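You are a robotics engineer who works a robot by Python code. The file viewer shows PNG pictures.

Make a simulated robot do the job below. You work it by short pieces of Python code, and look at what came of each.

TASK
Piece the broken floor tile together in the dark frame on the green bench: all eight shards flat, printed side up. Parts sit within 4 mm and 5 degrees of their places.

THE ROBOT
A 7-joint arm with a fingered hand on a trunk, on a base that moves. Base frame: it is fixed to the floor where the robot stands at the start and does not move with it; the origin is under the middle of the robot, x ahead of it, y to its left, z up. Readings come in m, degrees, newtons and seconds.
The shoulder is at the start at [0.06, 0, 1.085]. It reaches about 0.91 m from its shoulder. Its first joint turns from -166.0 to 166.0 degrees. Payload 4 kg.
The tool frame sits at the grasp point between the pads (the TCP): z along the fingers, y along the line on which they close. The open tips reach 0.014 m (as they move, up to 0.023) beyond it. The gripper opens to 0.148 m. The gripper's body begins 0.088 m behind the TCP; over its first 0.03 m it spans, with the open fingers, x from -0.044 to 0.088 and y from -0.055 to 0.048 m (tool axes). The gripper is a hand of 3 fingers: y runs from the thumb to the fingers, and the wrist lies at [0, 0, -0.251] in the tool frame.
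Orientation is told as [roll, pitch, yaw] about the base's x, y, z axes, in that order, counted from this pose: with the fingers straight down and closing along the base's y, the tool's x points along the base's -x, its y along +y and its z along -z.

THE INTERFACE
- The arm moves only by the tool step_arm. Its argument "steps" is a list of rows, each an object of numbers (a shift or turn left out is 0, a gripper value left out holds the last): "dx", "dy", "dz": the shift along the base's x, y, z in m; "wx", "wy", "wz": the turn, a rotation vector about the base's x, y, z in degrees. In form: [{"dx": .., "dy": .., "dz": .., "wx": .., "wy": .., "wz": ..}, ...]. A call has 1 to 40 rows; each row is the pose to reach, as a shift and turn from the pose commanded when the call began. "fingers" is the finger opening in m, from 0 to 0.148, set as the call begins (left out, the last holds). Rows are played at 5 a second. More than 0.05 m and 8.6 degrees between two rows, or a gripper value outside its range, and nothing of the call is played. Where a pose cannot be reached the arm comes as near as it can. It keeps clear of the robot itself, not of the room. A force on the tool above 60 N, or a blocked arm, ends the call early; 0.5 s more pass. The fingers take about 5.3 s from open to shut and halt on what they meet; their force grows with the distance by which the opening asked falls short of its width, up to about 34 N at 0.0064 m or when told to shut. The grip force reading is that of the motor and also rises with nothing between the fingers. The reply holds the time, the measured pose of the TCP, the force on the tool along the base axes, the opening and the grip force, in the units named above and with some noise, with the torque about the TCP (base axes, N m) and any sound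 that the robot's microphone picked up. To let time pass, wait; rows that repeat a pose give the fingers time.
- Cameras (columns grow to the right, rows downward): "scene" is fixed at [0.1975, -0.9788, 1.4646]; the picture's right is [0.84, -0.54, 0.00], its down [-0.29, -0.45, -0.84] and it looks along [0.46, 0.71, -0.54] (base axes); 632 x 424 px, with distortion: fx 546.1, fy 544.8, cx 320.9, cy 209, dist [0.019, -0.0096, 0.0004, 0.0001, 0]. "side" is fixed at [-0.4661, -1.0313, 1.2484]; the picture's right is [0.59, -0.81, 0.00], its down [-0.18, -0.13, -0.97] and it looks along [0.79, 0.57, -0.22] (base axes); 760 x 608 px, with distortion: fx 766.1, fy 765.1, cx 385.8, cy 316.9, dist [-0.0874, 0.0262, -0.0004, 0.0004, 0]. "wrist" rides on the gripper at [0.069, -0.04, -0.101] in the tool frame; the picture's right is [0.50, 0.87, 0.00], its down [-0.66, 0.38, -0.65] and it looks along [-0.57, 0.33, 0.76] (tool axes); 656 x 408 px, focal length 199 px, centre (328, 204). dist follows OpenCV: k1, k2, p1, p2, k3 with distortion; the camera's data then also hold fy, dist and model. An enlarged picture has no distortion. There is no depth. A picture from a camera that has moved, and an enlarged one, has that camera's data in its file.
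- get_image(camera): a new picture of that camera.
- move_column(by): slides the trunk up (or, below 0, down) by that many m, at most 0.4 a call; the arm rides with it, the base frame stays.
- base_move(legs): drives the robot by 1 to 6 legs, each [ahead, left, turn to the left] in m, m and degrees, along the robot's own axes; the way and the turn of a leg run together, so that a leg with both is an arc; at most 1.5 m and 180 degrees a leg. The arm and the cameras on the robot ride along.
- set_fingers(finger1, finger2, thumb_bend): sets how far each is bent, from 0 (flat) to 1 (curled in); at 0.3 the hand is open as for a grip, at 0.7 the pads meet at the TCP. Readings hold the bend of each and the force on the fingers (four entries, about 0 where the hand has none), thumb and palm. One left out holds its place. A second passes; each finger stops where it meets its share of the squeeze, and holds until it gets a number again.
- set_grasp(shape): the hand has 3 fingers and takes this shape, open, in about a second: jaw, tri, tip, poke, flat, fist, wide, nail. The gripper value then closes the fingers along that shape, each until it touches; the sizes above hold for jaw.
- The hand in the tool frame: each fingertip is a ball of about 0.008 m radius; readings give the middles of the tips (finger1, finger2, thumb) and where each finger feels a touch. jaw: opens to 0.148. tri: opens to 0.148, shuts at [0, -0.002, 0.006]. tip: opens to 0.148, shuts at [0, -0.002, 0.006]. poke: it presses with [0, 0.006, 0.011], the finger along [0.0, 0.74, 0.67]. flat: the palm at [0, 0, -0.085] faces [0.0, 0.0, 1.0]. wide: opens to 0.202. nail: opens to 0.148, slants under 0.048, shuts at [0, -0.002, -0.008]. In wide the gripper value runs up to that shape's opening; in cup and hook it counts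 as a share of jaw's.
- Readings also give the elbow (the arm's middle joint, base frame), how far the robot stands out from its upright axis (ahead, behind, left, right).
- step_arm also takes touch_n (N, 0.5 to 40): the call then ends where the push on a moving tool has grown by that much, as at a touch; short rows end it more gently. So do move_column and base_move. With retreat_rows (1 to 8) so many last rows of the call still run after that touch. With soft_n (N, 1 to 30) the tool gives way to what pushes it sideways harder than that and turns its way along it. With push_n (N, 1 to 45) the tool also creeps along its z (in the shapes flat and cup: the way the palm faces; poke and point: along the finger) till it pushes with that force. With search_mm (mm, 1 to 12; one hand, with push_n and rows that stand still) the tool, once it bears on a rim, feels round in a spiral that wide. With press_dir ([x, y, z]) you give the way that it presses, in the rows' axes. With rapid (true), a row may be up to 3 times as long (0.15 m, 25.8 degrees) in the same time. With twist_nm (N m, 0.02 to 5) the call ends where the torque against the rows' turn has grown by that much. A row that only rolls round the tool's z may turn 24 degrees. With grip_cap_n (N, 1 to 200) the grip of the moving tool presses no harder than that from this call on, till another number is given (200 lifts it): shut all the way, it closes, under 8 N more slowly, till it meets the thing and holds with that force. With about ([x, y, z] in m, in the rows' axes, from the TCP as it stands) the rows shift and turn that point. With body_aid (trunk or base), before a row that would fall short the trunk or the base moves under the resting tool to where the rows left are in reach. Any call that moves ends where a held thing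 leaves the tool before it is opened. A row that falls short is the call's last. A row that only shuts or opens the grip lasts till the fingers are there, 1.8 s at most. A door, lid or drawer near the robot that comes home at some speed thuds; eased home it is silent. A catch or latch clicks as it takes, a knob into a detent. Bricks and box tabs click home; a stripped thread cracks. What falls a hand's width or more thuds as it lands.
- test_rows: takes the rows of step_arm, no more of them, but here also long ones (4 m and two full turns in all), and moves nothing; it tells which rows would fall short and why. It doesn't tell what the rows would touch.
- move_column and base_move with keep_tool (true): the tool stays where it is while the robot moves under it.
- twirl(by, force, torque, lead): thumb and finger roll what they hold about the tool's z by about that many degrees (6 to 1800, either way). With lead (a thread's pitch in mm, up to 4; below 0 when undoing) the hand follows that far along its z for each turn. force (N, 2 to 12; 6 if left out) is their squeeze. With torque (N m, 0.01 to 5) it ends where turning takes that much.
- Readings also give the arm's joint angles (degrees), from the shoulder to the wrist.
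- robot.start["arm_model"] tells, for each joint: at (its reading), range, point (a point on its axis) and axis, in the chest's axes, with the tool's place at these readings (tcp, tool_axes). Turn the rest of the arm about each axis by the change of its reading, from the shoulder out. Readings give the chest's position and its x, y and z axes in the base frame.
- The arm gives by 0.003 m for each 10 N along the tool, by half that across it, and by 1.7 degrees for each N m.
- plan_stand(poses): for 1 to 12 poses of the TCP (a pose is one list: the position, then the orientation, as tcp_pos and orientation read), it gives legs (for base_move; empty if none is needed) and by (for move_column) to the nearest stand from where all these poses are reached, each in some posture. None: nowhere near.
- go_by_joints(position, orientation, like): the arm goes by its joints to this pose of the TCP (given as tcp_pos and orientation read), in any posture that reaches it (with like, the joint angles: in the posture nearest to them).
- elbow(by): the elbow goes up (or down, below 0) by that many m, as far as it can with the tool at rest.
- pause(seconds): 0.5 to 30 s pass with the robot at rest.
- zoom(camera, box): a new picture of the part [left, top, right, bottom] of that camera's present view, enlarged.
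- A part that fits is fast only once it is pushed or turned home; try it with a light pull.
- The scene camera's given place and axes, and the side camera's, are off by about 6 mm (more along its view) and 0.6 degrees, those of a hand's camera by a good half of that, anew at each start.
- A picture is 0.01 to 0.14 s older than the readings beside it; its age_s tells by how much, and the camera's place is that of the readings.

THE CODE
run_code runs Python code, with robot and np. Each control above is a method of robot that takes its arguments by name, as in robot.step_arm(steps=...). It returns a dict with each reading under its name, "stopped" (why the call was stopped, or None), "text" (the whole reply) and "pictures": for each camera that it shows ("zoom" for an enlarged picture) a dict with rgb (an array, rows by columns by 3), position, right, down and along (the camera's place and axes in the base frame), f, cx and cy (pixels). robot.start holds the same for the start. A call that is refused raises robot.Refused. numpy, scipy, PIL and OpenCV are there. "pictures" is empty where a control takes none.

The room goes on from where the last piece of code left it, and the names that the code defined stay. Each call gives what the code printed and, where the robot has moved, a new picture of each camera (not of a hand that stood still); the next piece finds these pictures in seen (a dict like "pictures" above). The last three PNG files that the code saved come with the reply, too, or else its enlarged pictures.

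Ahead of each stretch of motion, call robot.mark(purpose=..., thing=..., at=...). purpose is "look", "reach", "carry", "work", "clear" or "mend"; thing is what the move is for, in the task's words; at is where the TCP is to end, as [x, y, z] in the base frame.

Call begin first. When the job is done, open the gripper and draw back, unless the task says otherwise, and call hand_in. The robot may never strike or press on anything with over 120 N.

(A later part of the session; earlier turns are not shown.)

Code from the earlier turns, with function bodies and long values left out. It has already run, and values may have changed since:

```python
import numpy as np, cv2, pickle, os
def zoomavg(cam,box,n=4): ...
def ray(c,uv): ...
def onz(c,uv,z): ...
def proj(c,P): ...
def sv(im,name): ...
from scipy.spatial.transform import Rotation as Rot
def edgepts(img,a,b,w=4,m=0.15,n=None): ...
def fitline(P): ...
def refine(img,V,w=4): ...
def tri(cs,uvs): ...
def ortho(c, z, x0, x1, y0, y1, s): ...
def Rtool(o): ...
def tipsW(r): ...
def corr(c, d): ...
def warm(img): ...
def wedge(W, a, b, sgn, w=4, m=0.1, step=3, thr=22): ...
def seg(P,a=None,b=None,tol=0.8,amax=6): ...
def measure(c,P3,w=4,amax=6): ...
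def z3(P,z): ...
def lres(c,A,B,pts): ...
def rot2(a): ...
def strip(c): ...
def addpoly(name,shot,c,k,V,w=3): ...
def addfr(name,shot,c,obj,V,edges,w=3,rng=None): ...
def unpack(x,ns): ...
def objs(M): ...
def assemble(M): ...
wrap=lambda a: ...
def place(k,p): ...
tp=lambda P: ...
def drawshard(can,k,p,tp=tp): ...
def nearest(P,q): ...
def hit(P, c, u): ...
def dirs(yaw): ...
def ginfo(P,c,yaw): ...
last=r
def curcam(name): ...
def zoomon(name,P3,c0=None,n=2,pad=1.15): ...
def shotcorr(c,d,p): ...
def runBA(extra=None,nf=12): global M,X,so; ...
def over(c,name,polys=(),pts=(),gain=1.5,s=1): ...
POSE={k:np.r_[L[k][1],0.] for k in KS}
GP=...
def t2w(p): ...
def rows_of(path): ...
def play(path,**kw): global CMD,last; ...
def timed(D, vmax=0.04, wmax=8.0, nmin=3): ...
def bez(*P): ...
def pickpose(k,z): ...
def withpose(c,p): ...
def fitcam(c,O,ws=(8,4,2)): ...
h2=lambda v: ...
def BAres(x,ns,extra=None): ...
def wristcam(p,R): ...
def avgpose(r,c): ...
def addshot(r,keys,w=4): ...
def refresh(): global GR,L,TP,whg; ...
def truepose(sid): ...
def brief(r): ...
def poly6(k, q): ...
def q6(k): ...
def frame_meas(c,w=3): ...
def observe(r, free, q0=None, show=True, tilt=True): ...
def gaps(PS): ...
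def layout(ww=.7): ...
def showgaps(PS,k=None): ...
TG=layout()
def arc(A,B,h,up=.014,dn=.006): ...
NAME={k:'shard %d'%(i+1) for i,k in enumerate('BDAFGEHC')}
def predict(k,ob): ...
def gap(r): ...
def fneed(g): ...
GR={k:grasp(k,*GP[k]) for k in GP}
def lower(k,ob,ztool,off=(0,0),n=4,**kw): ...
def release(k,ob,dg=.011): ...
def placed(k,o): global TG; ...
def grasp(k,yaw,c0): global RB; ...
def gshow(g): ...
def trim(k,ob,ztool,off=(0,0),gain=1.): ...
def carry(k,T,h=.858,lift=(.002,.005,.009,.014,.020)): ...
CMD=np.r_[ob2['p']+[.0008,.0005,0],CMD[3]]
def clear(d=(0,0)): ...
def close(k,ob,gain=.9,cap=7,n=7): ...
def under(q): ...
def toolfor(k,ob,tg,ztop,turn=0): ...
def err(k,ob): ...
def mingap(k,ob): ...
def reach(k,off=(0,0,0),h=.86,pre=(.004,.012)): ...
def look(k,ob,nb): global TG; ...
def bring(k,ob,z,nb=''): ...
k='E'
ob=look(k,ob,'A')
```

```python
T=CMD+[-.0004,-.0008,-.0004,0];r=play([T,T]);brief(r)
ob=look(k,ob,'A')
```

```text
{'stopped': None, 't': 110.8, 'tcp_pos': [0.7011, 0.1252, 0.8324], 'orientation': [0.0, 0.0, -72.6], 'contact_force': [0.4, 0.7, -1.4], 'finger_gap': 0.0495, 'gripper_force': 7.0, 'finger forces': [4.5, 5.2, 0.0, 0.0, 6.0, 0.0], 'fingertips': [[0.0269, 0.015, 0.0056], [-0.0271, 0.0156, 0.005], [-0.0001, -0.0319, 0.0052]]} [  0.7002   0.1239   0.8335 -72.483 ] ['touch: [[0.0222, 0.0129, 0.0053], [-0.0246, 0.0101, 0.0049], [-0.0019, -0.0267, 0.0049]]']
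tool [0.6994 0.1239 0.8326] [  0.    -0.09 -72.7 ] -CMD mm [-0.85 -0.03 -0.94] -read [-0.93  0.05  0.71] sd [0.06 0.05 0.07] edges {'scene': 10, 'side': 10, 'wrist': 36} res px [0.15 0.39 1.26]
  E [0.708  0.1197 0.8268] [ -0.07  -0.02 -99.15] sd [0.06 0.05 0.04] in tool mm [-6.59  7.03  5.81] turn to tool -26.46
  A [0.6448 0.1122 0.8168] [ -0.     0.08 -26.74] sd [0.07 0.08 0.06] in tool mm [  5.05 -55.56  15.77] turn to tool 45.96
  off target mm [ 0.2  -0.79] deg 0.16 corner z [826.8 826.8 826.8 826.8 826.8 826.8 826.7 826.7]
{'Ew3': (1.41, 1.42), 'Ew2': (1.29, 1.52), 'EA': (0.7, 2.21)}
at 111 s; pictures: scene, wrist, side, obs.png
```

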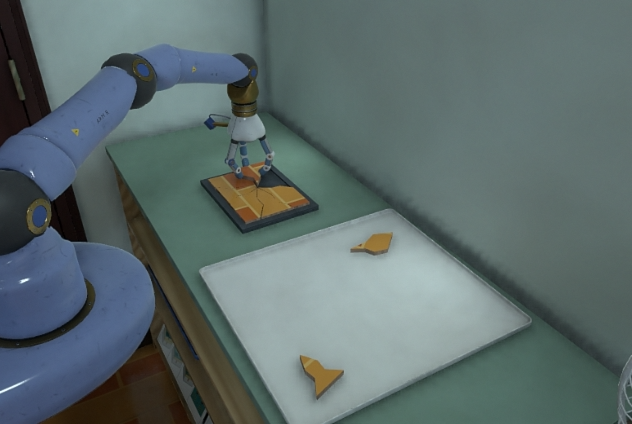

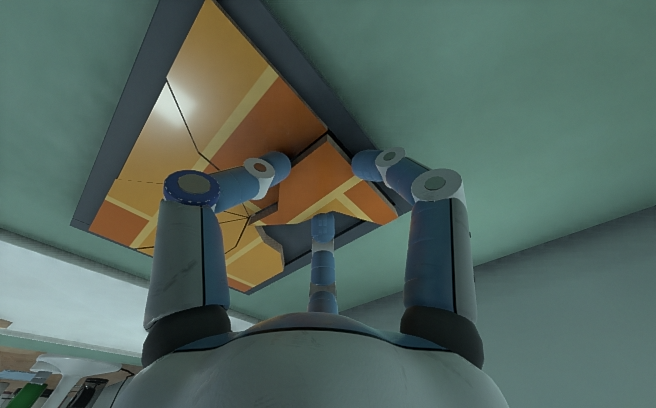

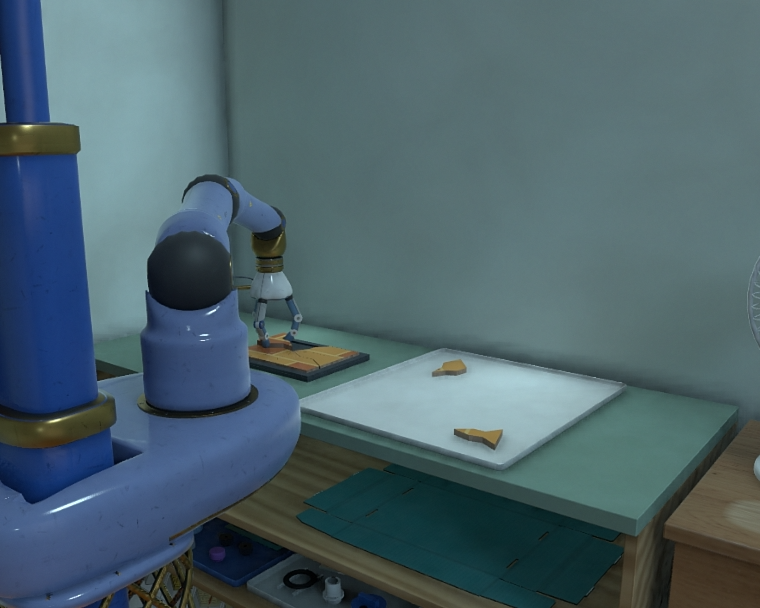

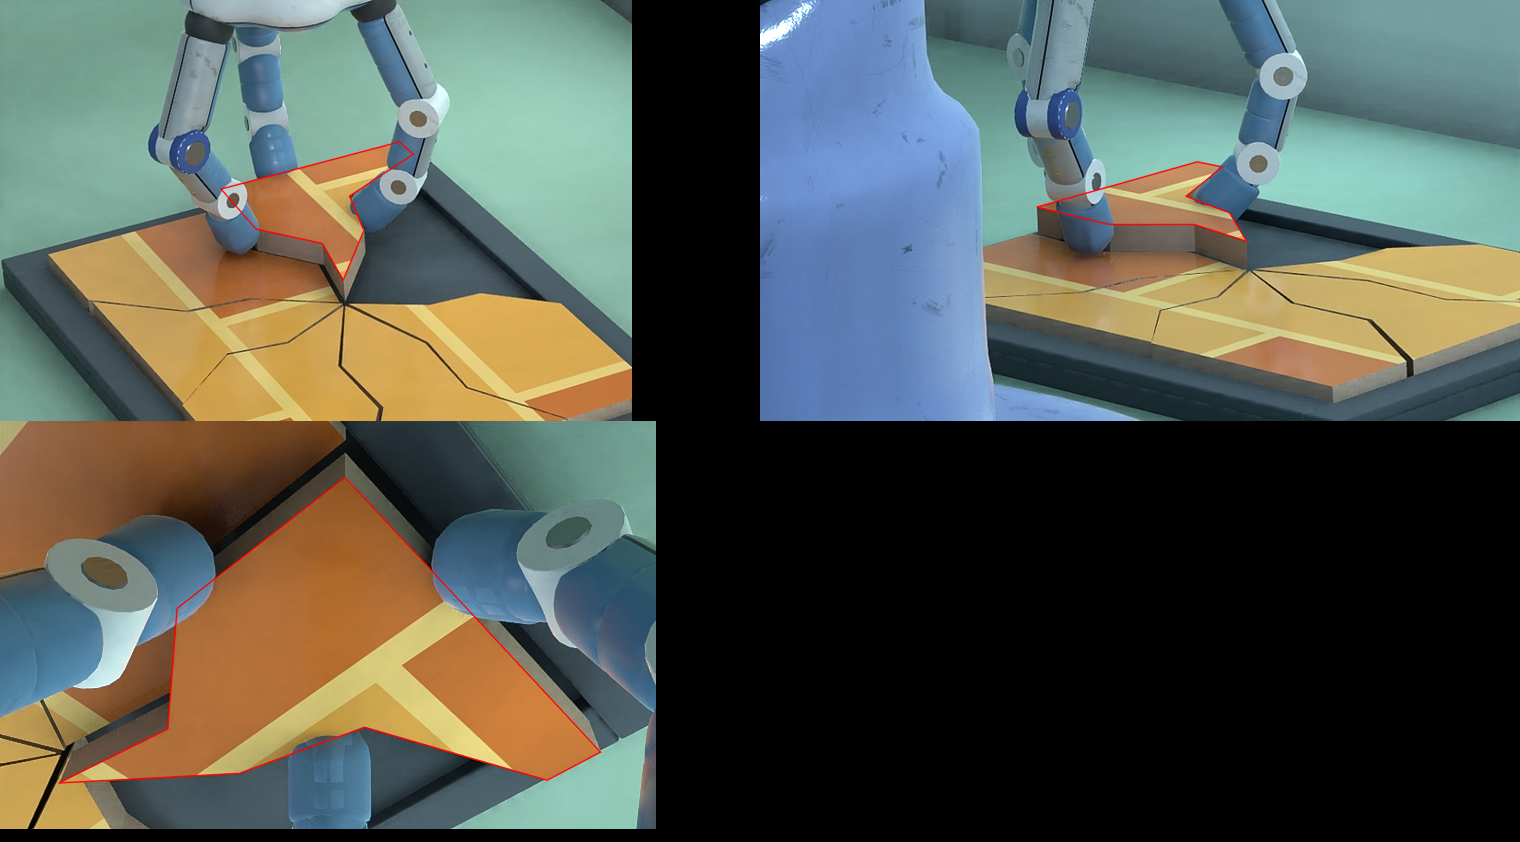

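```python
ob2=release(k,ob,.009)
```

```text
{'stopped': None, 't': 112.0, 'tcp_pos': [0.7012, 0.1253, 0.8321], 'orientation': [0.1, -0.1, -72.6], 'contact_force': [-0.4, -0.3, 0.2], 'finger_gap': 0.0579, 'gripper_force': 0.1, 'finger forces': [0.0, 0.0, 0.1, 0.1, 0.1, 0.0], 'fingertips': [[0.0313, 0.0175, 0.0058], [-0.0312, 0.0168, 0.0062], [0.0, -0.0368, 0.0071]]} [  0.7002   0.1239   0.8335 -72.483 ] []
tool [0.6994 0.1241 0.8323] [  0.04  -0.11 -72.66] -CMD mm [-0.84  0.18 -1.22] -read [-1.04  0.14  0.73] sd [0.04 0.05 0.07] edges {'scene': 4, 'side': 5, 'wrist': 35} res px [0.17 0.6  1.22]
  E [0.7081 0.1186 0.8168] [ -0.16  -0.15 -99.75] sd [0.06 0.05 0.07] in tool mm [-7.78  6.74 15.48] turn to tool -27.09
  off target mm [ 0.34 -1.83] deg -0.44 corner z [816.9 816.9 816.9 816.9 816.9 816.7 816.6 816.9]
{'Ew3': (0.96, 1.1), 'Ew2': (2.23, 2.87), 'EA': (0.06, 2.46)}
  moved mm [ 0.11 -1.02 -9.94] -0.6
at 112 s; pictures: scene, wrist, side, obs.png
```

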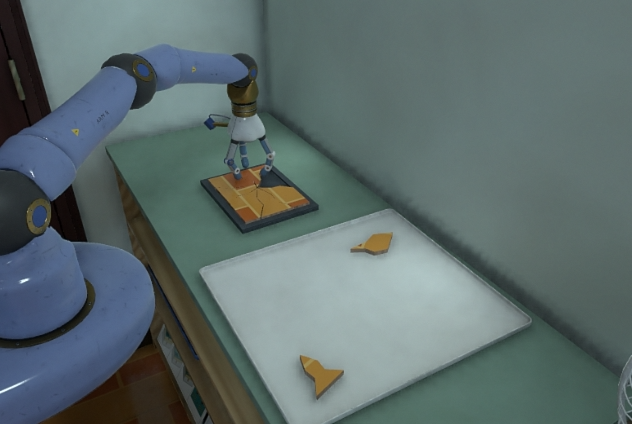

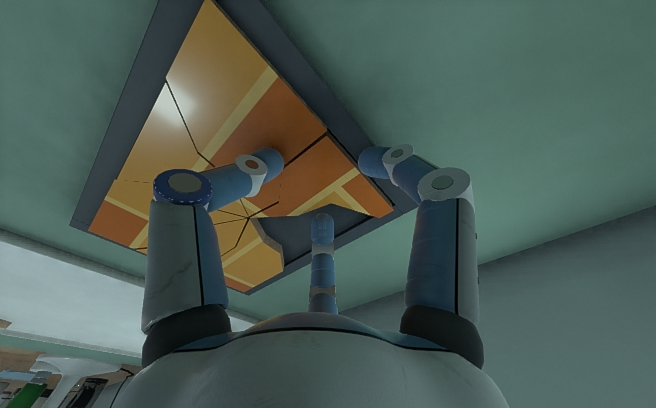

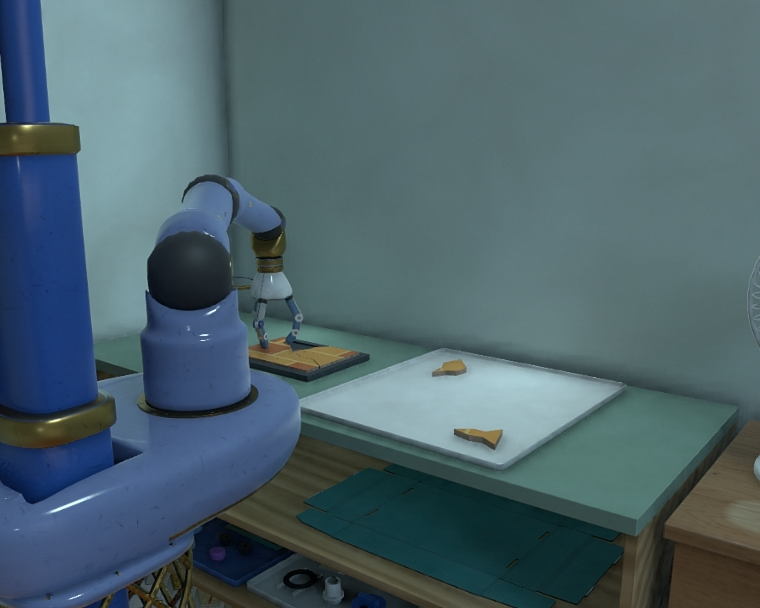

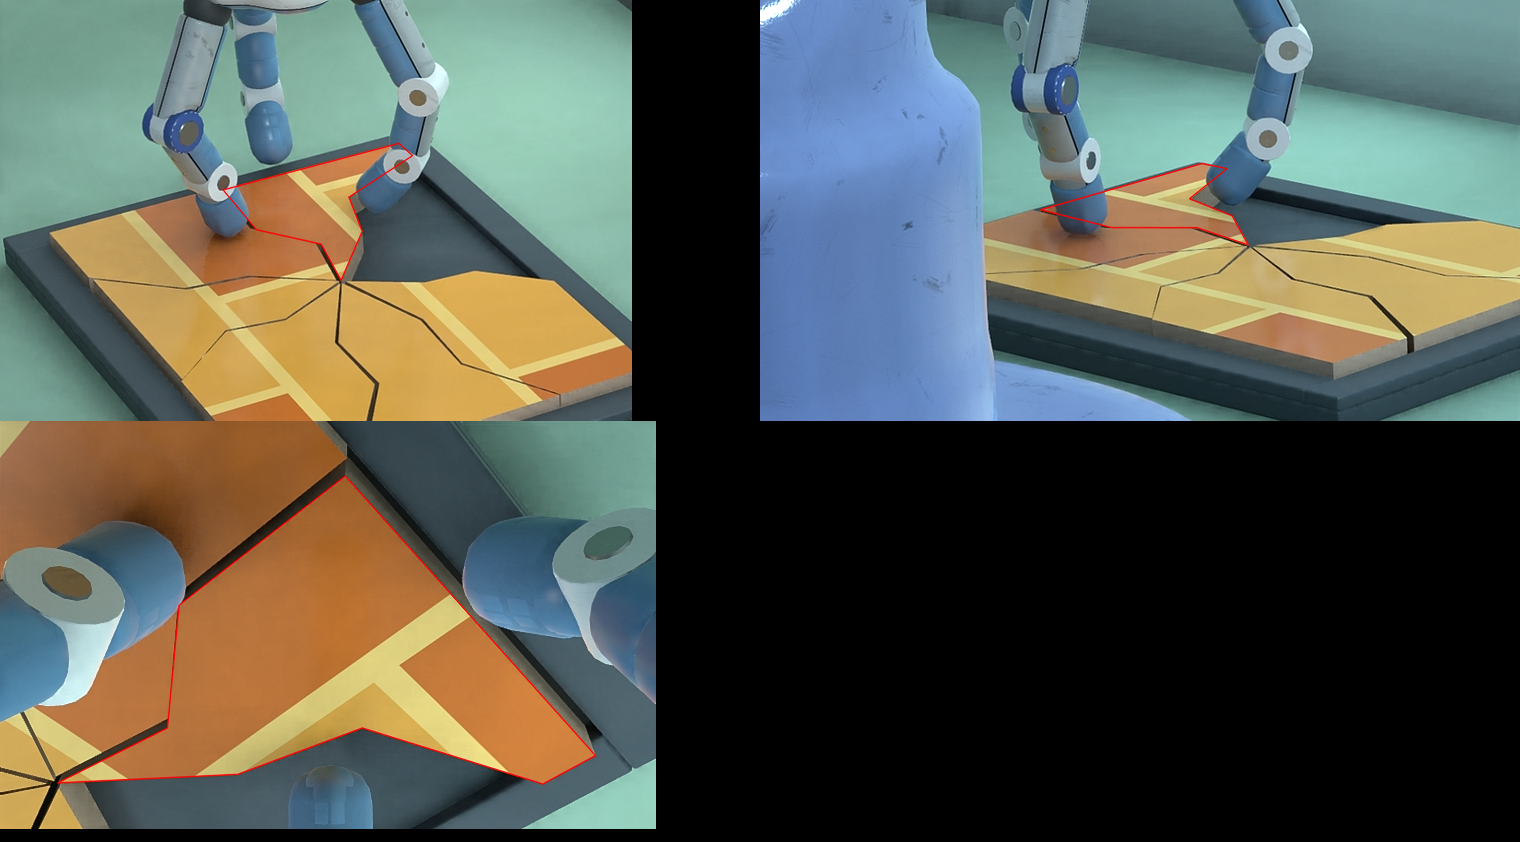

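```python
placed('E',ob2);showgaps(TG,'F')
P=place('E',POSE['E']);print(P)
ph=np.radians(-55);rv=np.array([-np.sin(ph),np.cos(ph),0])*10;Rl=Rot.from_rotvec(rv,degrees=True).as_matrix()
ft=np.array(last['fingertips'])@ob2['R'].T;ftl=ft@Rl.T
n0=P[1]-P[0];n0=np.array([-n0[1],n0[0]])/np.linalg.norm(n0);n1=P[2]-P[1];n1=np.array([-n1[1],n1[0]])/np.linalg.norm(n1)
cb=P[1]+np.linalg.solve([n0,n1],[.007,.0075]);pd=np.array([-.52,.854]);st=cb-pd*.0035
H0=np.r_[st-ftl[1,:2],.8168+.0012+.0100-ftl[2,2]];print(cb,H0,H0+ftl,ob2['p'])
d0=H0-ob2['p']
def row(d,s): return dict(dx=float(d[0]),dy=float(d[1]),dz=float(d[2]),wx=float(rv[0]*s),wy=float(rv[1]*s))
rows=[row(d0*s+[0,0,h],s) for s,h in((.1,.0015),(.35,.002),(.65,.0015),(.9,.0005),(1,0))]
for s,h in((.1,.0015),(.35,.002),(.65,.0015),(.9,.0005),(1,0)):
    t=ob2['p']+d0*s+[0,0,h]+Rot.from_rotvec(rv*s,degrees=True).apply(ft);print(t[:,2]-.01,nearest(P,t[1,:2])[0])
print(robot.test_rows(steps=rows+[row(d0+np.r_[pd*.009,0],1)])['text'])
```

```text
{'Fw3': (0.31, 0.76), 'CF': (0.38, 0.81), 'FE': (0.36, 1.36)}
[[0.7606 0.1322]
 [0.7202 0.1135]
 [0.7113 0.0839]
 [0.6853 0.0522]
 [0.6921 0.0833]
 [0.6749 0.1089]
 [0.6781 0.1481]
 [0.761  0.1455]]
[0.7266 0.1088] [0.704  0.1293 0.8331] [[0.711  0.1649 0.8316]
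 [0.7284 0.1058 0.821 ]
 [0.6683 0.1192 0.828 ]] [0.6994 0.1241 0.8323]
[0.8184 0.8171 0.8169] 0.008644886490759758
[0.8202 0.8163 0.8181] 0.0091174930091505
[0.8213 0.8143 0.8185] 0.009616727942389653
[0.8216 0.812  0.8182] 0.009976879642910405
[0.8216 0.811  0.818 ] 0.010106882909729784
every row is in reach
fingertips at the last pose, as now bent (base frame): [[0.707, 0.173, 0.832], [0.725, 0.115, 0.822], [0.665, 0.128, 0.83]]
at 112 s; pictures: scene, wrist, side
```

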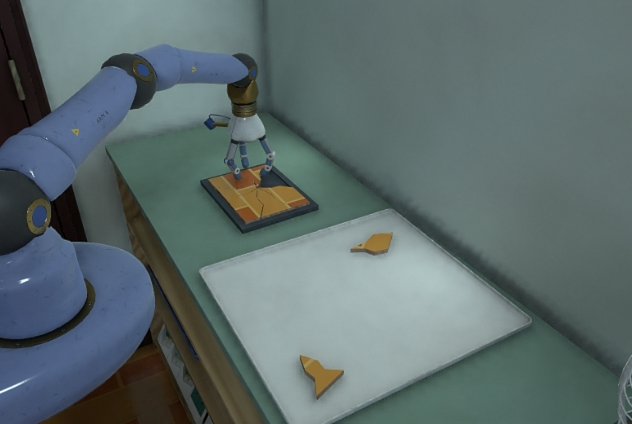

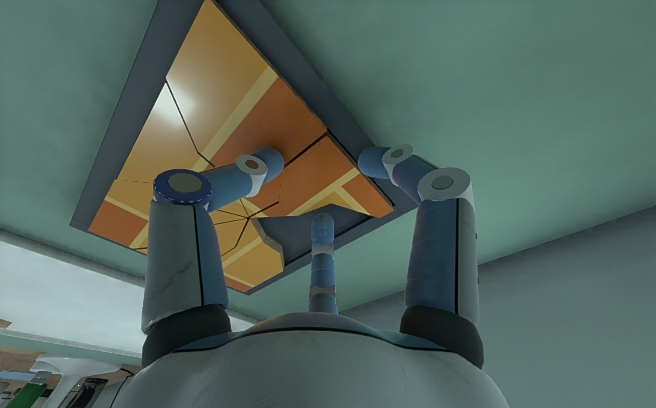

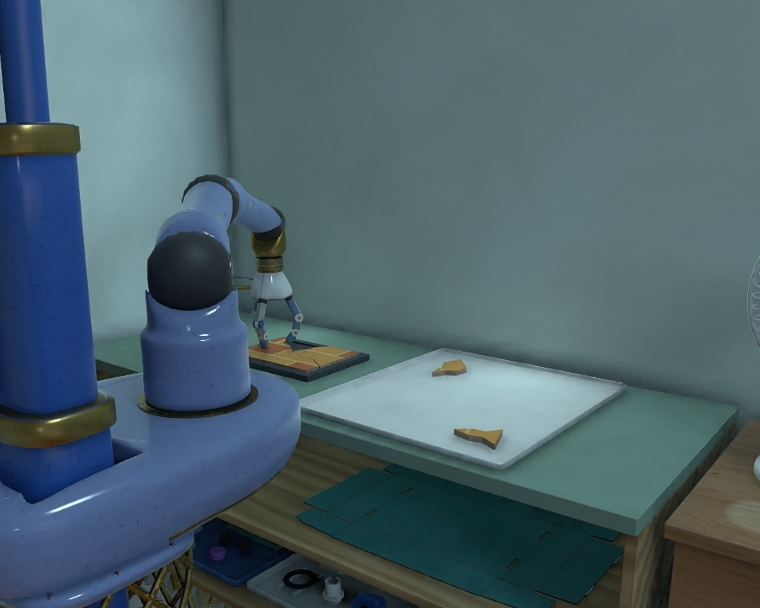

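```python
rows2=rows+[row(d0+np.r_[pd*s,0],1) for s in(.002,.004,.0055,.0066,.0066)]
robot.mark(purpose='work',thing=NAME[k],at=[float(v) for v in H0+np.r_[pd*.0066,0]])
last=robot.step_arm(steps=rows2);CMD[:3]+=d0+np.r_[pd*.0066,0];brief(last)
ob2=observe(last,[k,'A']);err(k,ob2)
```

```text
{'stopped': None, 't': 114.1, 'tcp_pos': [0.7017, 0.1352, 0.8338], 'orientation': [-3.4, 9.3, -72.9], 'contact_force': [-0.5, -1.0, -0.2], 'finger_gap': 0.0592, 'gripper_force': 0.0, 'finger forces': [0.0, 0.4, 0.0, 0.0, 0.0, 0.1], 'fingertips': [[0.0322, 0.0175, 0.0058], [-0.0323, 0.0193, 0.0055], [0.0, -0.0368, 0.0071]]} [  0.7014   0.1347   0.8343 -72.483 ] ['touch: [-, [-0.0264, 0.0181, 0.0091], -]']
tool [0.7007 0.1343 0.8331] [ -3.31   9.27 -72.97] -CMD mm [-0.67 -0.44 -1.16] -read [-1.5  -0.21  0.06] sd [0.06 0.06 0.08] edges {'scene': 11, 'side': 7, 'wrist': 32} res px [0.14 0.41 1.29]
  E [0.708  0.1192 0.8169] [ -0.12  -0.08 -99.4 ] sd [0.06 0.06 0.05] in tool mm [-18.97   3.32  13.18] turn to tool -26.43
  A [0.6448 0.1122 0.8168] [ -0.08   0.01 -26.81] sd [0.07 0.09 0.07] in tool mm [ -7.3  -58.92  18.78] turn to tool 46.16
  off target mm [-0.11  0.51] deg 0.35 corner z [817.  816.9 817.  817.  817.  816.9 816.8 816.9]
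{'Ew3': (1.28, 1.34), 'Ew2': (1.89, 2.01), 'EA': (0.36, 2.16)}
at 114 s; pictures: scene, wrist, side, obs.png
```

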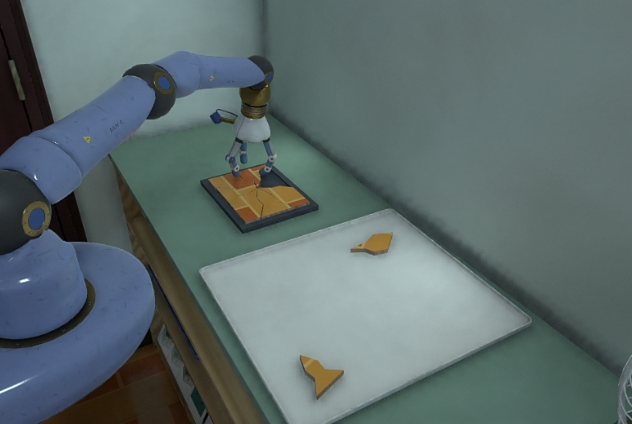

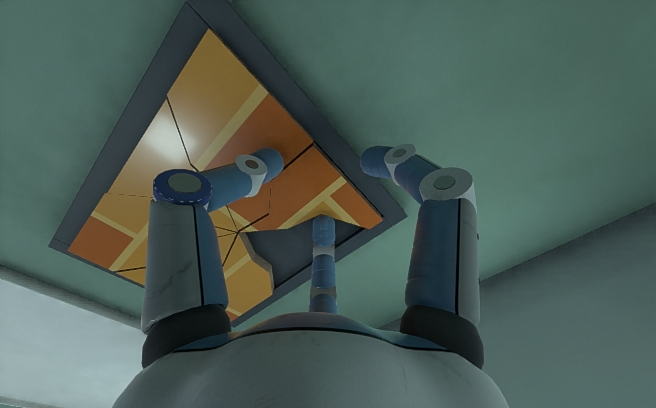

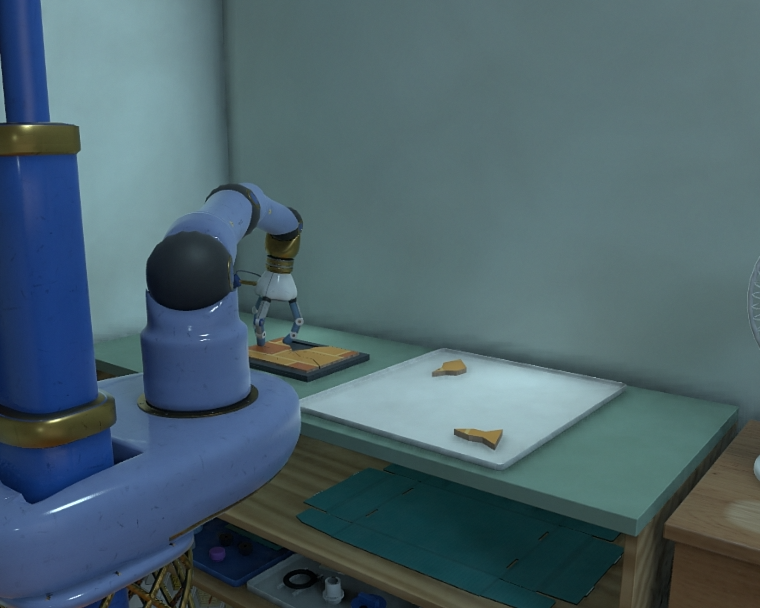

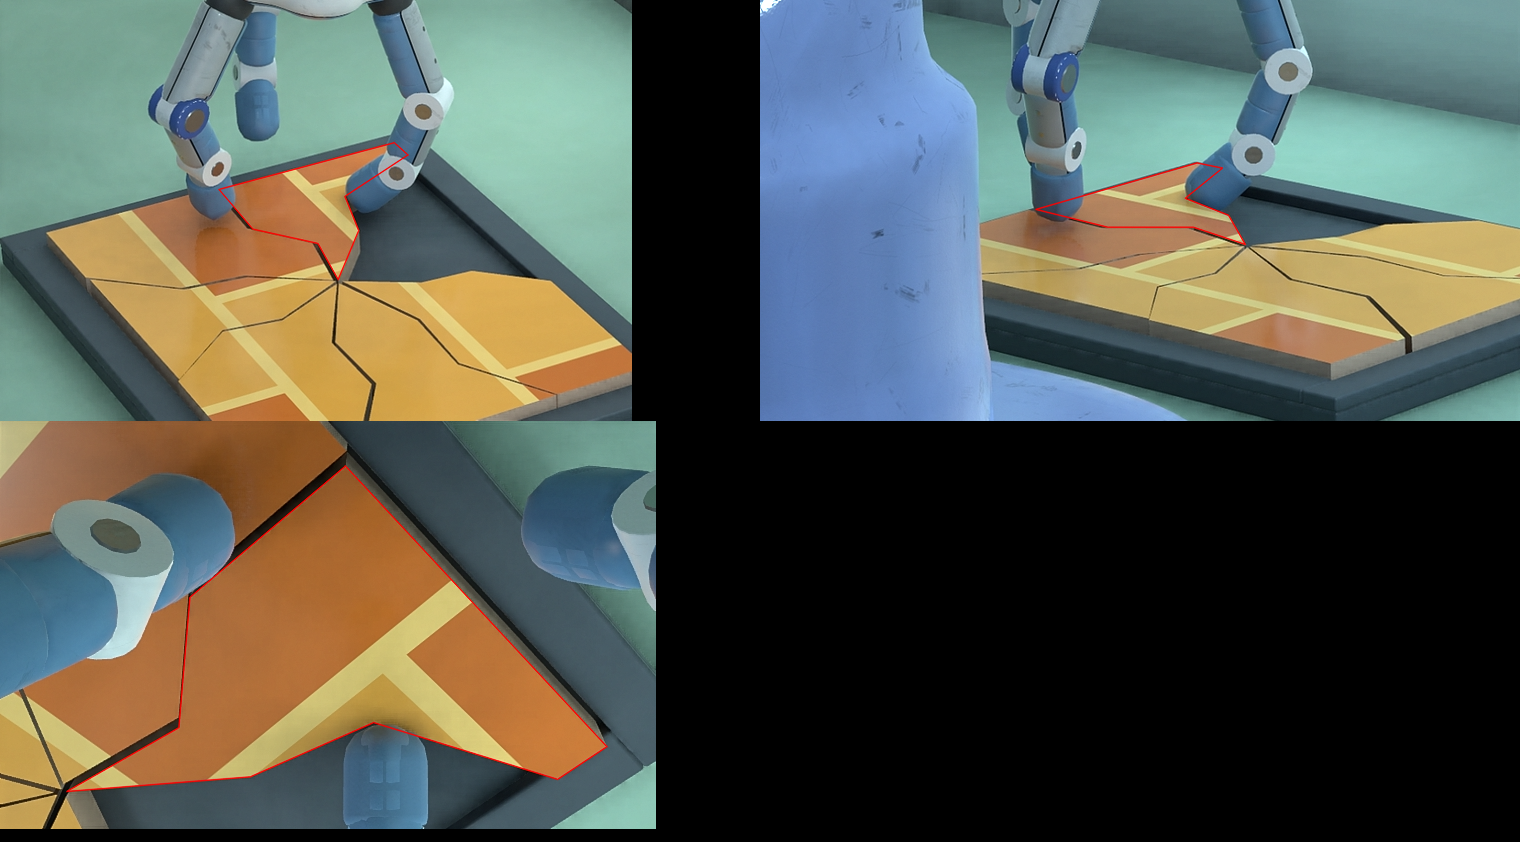

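```python
POSE[k]=ob2['q'][k][[0,1,5]]
r=play([CMD+np.array([-.00175,.00205,-.0005,0])*s for s in(.4,.75,1,1)],touch_n=3);brief(r)
ob2=observe(last,[k,'A']);err(k,ob2)
```

```text
{'stopped': None, 't': 115.1, 'tcp_pos': [0.7016, 0.1387, 0.8337], 'orientation': [-3.4, 9.3, -72.9], 'contact_force': [0.6, -0.1, 0.0], 'finger_gap': 0.0597, 'gripper_force': 0.1, 'finger forces': [0.1, 0.6, 0.1, 0.0, 0.1, 0.0], 'fingertips': [[0.0322, 0.0175, 0.0058], [-0.0323, 0.0193, 0.0055], [0.0, -0.0368, 0.0071]]} [  0.6996   0.1368   0.8338 -72.483 ] ['touch: [-, [-0.0267, 0.0179, 0.0104], -]']
tool [0.6994 0.1369 0.8332] [ -3.27   9.26 -72.94] -CMD mm [-0.26  0.16 -0.61] -read [-1.57 -0.42  0.88] sd [0.07 0.06 0.09] edges {'scene': 6, 'side': 4, 'wrist': 29} res px [0.11 0.4  1.24]
  E [0.7066 0.1212 0.8168] [ -0.11  -0.03 -99.3 ] sd [0.1  0.06 0.07] in tool mm [-19.58   3.06  13.24] turn to tool -26.35
  A [0.6448 0.1123 0.8168] [ -0.1   -0.03 -26.66] sd [0.08 0.08 0.07] in tool mm [-10.11 -58.47  18.32] turn to tool 46.28
  off target mm [-1.52  2.52] deg 0.46 corner z [816.8 816.8 816.9 816.9 816.9 816.8 816.8 816.8]
{'Ew3': (2.79, 2.83), 'Ew2': (-0.06, -0.03), 'EA': (0.21, 0.49)}
at 115 s; pictures: scene, wrist, side, obs.png
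```

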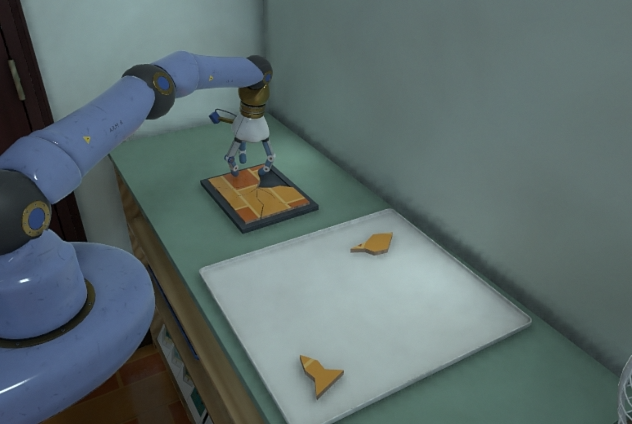

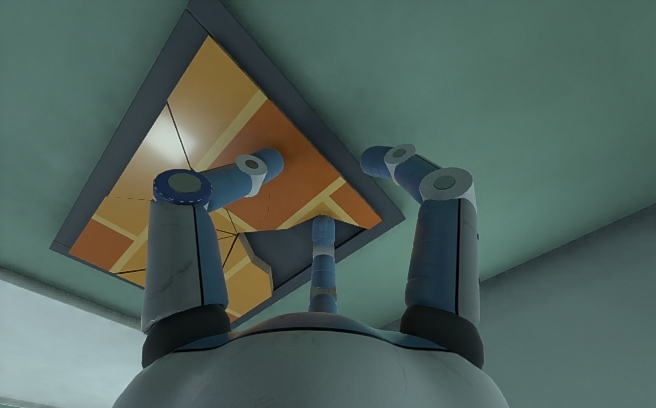

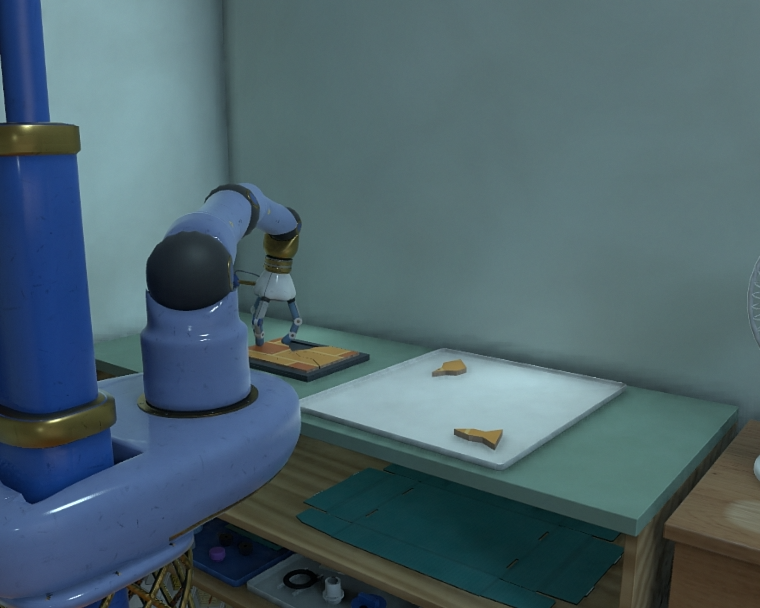

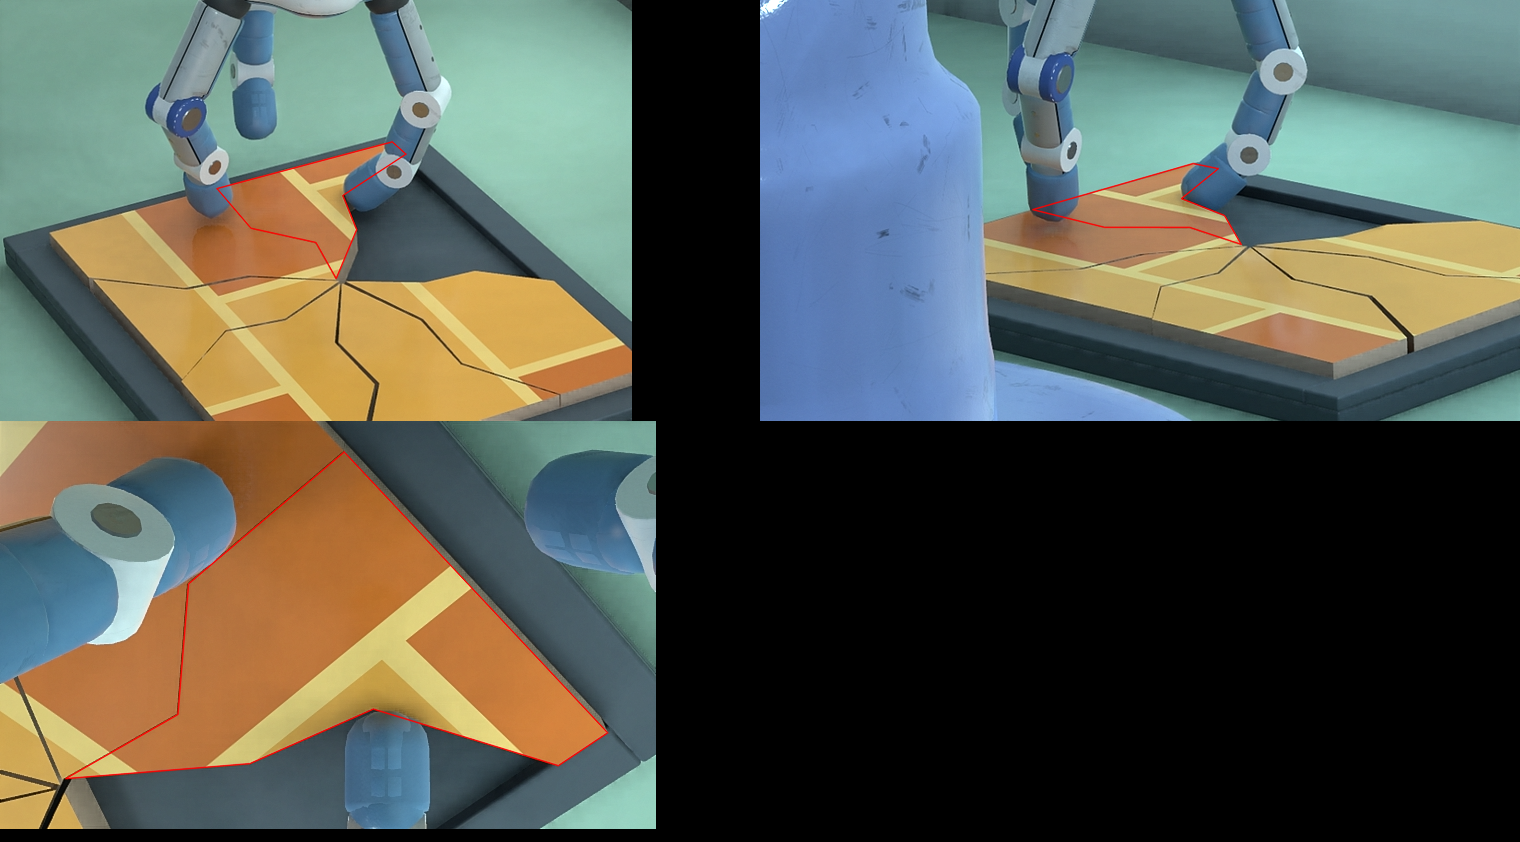

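```python
placed('E',ob2);showgaps(TG,'F');showgaps(TG,'C')
RBS=[.0065,.0065,.007]
for y in (-110,-108,-106,-104): gshow(grasp('C',y,(2,-10)))
dd=np.array([-.002,-.006,.018])
robot.mark(purpose='clear',thing=NAME[k],at=[float(v) for v in CMD[:3]+dd])
last=robot.step_arm(steps=[row([.001,-.002,.003],0),row([.0005,-.004,.010],-.45),row(dd,-1)]);CMD[:3]+=dd;brief(last)
k='C';GP[k]=(-106.5,(2,-10));GR[k]=grasp(k,*GP[k]);gshow(GR[k])
reach(k,(0,.001,-.0002),h=.868,pre=())
ob=observe(last,[k]);print(pickpose(k,0),last['joint angles'])
```

```text
{'Fw3': (0.98, 1.21), 'CF': (1.31, 1.61), 'FE': (1.17, 2.28)}
{'Cw3': (0.92, 0.96), 'BC': (1.28, 1.8), 'CF': (1.31, 1.61)}
   -110 [  1.6 -10. ] 21.9 24.4 [2. 3. 5.] [14.  7. 32.] [ 5. 32.  4.] [ 0.48 -0.05  0.57] 26
   -108 [  1.8 -10.1] 21.6 24.4 [2. 3. 5.] [12.  5. 30.] [ 4. 32.  3.] [ 0.5  -0.06  0.57] 23
   -106 [  2.1 -10.2] 21.4 24.9 [1. 3. 5.] [-44.   3.  28.] [ 4. 31.  3.] [0.48 0.04 0.47] 20
   -104 [ 2.4 -9.8] 21.7 25.3 [1. 3. 4.] [-46.   1. -14.] [ 5. 29.  3.] [ 0.54 -0.01  0.47] 32
{'stopped': None, 't': 116.2, 'tcp_pos': [0.6985, 0.1315, 0.852], 'orientation': [0.0, 0.1, -72.6], 'contact_force': [1.3, -0.4, 0.4], 'finger_gap': 0.0594, 'gripper_force': 0.0, 'finger forces': [0.1, 0.0, 0.0, 0.1, 0.1, 0.0], 'fingertips': [[0.0322, 0.0175, 0.0058], [-0.0323, 0.0193, 0.0055], [0.0, -0.0368, 0.0071]]} [  0.6976   0.1308   0.8518 -72.483 ] []
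   -106.5 [  2.  -10.2] 21.5 24.7 [2. 3. 5.] [10.  3. 28.] [ 4. 31.  3.] [ 0.51 -0.07  0.57] 21
26 every row is in reach
{'stopped': None, 't': 121.4, 'tcp_pos': [0.5132, -0.5116, 0.8189], 'orientation': [-0.2, -0.2, -106.7], 'contact_force': [-0.1, 0.3, 0.5], 'finger_gap': 0.0414, 'gripper_force': 0.0, 'finger forces': [0.5, 0.3, 0.0, 0.0, 0.0, 0.0], 'fingertips': [[0.0251, 0.0143, 0.0055], [-0.0247, 0.0142, 0.006], [0.0005, -0.0298, 0.0053]]} [   0.5118   -0.5117    0.8196 -106.5   ] ['touch: [[0.0231, 0.0156, 0.0148], [-0.0224, 0.016, 0.0154], -]']
tool [ 0.5122 -0.5104  0.8193] [  -0.2    -0.19 -106.73] -CMD mm [ 0.44  1.31 -0.33] -read [-0.53  2.    0.67] sd [0.05 0.1  0.16] edges {'scene': 7, 'side': 6, 'wrist': 7} res px [0.06 0.15 0.19]
  C [ 0.5098 -0.5006  0.8129] [-0.02 -0.03 -0.  ] sd [0.04 0.05 0.04] in tool mm [ 8.73 -5.13  6.37] turn to tool 106.72
[   0.5118   -0.5107    0.     -106.5   ] [3.5, 46.3, -43.2, 112.6, 48.4, 41.1, -60.4]
at 121 s; pictures: scene, wrist, side, obs.png
```

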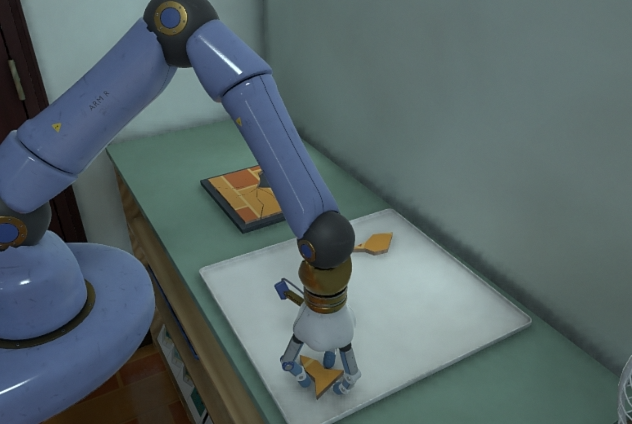

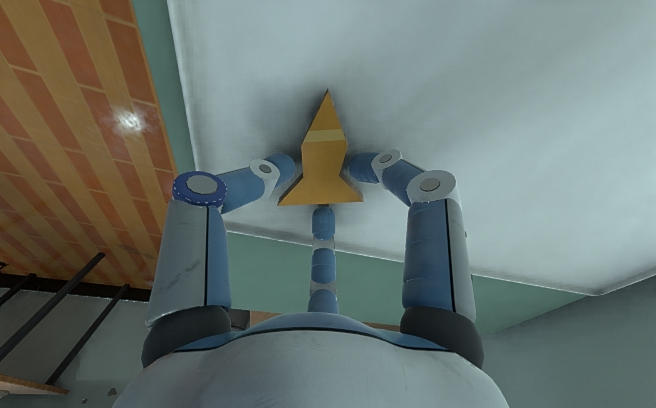

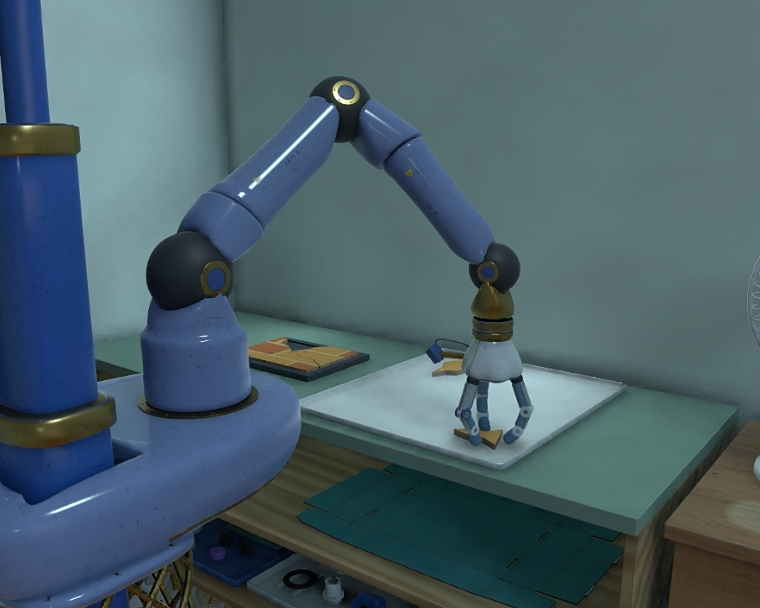

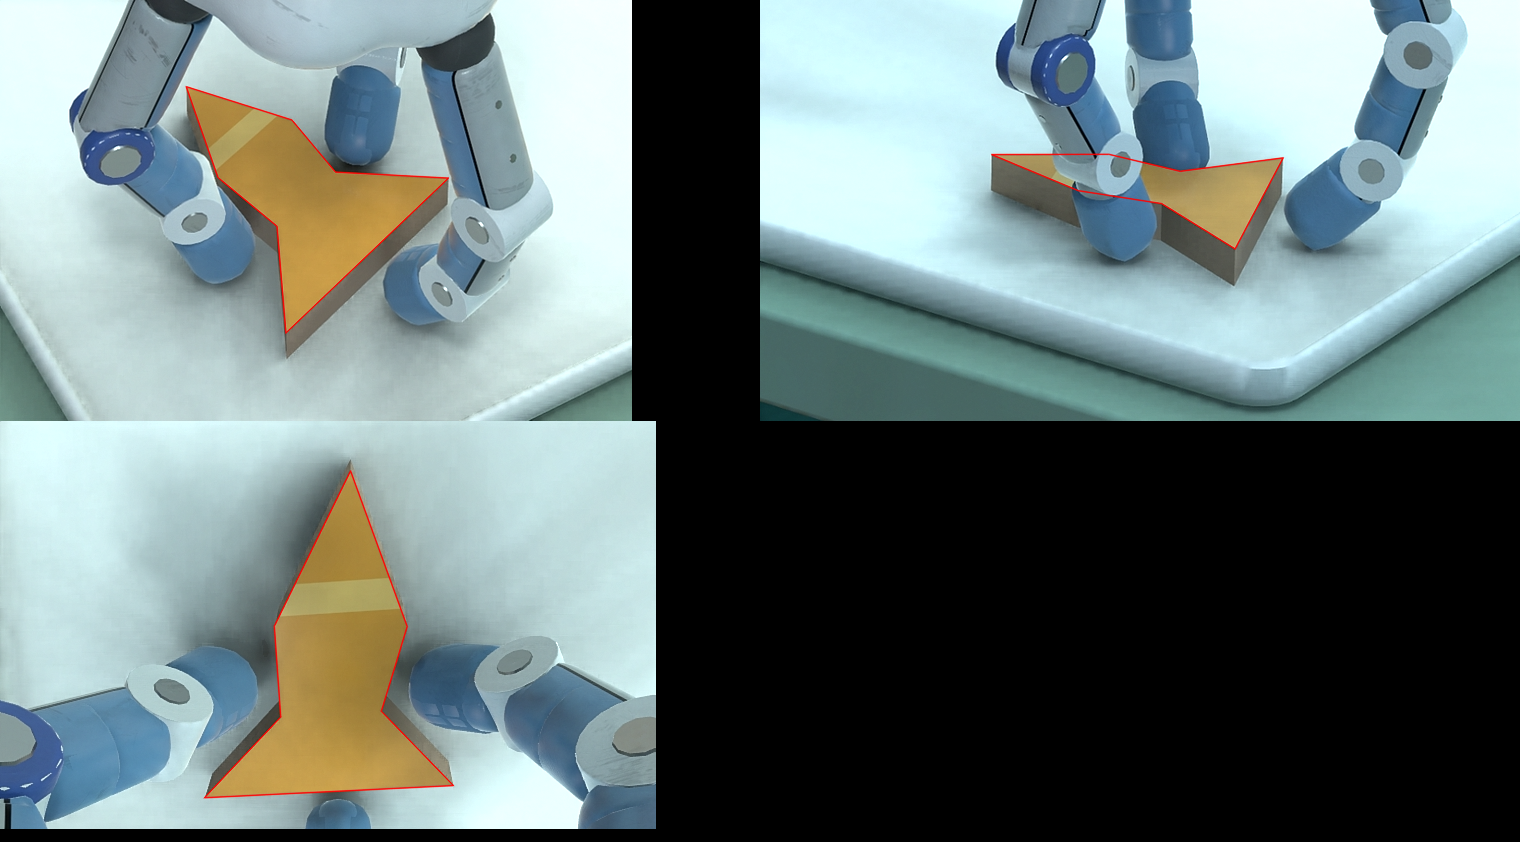

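```python
ob['p'][2]-=.0003
ob=close(k,ob,cap=6)
```

```text
[-0.0004 -0.0003 -0.0009  0.2282]
{'stopped': None, 't': 123.1, 'tcp_pos': [0.5123, -0.5113, 0.8179], 'orientation': [-0.2, -0.2, -106.1], 'contact_force': [-0.5, -0.4, 4.3], 'finger_gap': 0.0292, 'gripper_force': 5.5, 'finger forces': [5.5, 5.7, 0.1, 0.1, 7.7, 0.1], 'fingertips': [[0.0182, 0.011, 0.0051], [-0.0181, 0.0099, 0.0046], [-0.0005, -0.0211, 0.0055]]} [   0.5114   -0.512     0.8187 -106.2718] ['touch: [[0.013, 0.0086, 0.0059], [-0.0127, 0.0076, 0.0056], [0.0004, -0.0178, 0.0091]]']
[-0.44, 0.08, 2.3]
tool [ 0.5119 -0.5104  0.8183] [  -0.13   -0.27 -106.2 ] -CMD mm [ 0.55  1.63 -0.42] -read [-0.23  2.01  0.65] sd [0.06 0.1  0.16] edges {'scene': 6, 'side': 5, 'wrist': 7} res px [0.07 0.18 0.3 ]
  C [ 0.5101 -0.5005  0.813 ] [-0.12 -0.05  0.25] sd [0.05 0.06 0.05] in tool mm [ 8.94 -4.54  5.28] turn to tool 106.45
at 123 s; pictures: scene, wrist, side, obs.png
```

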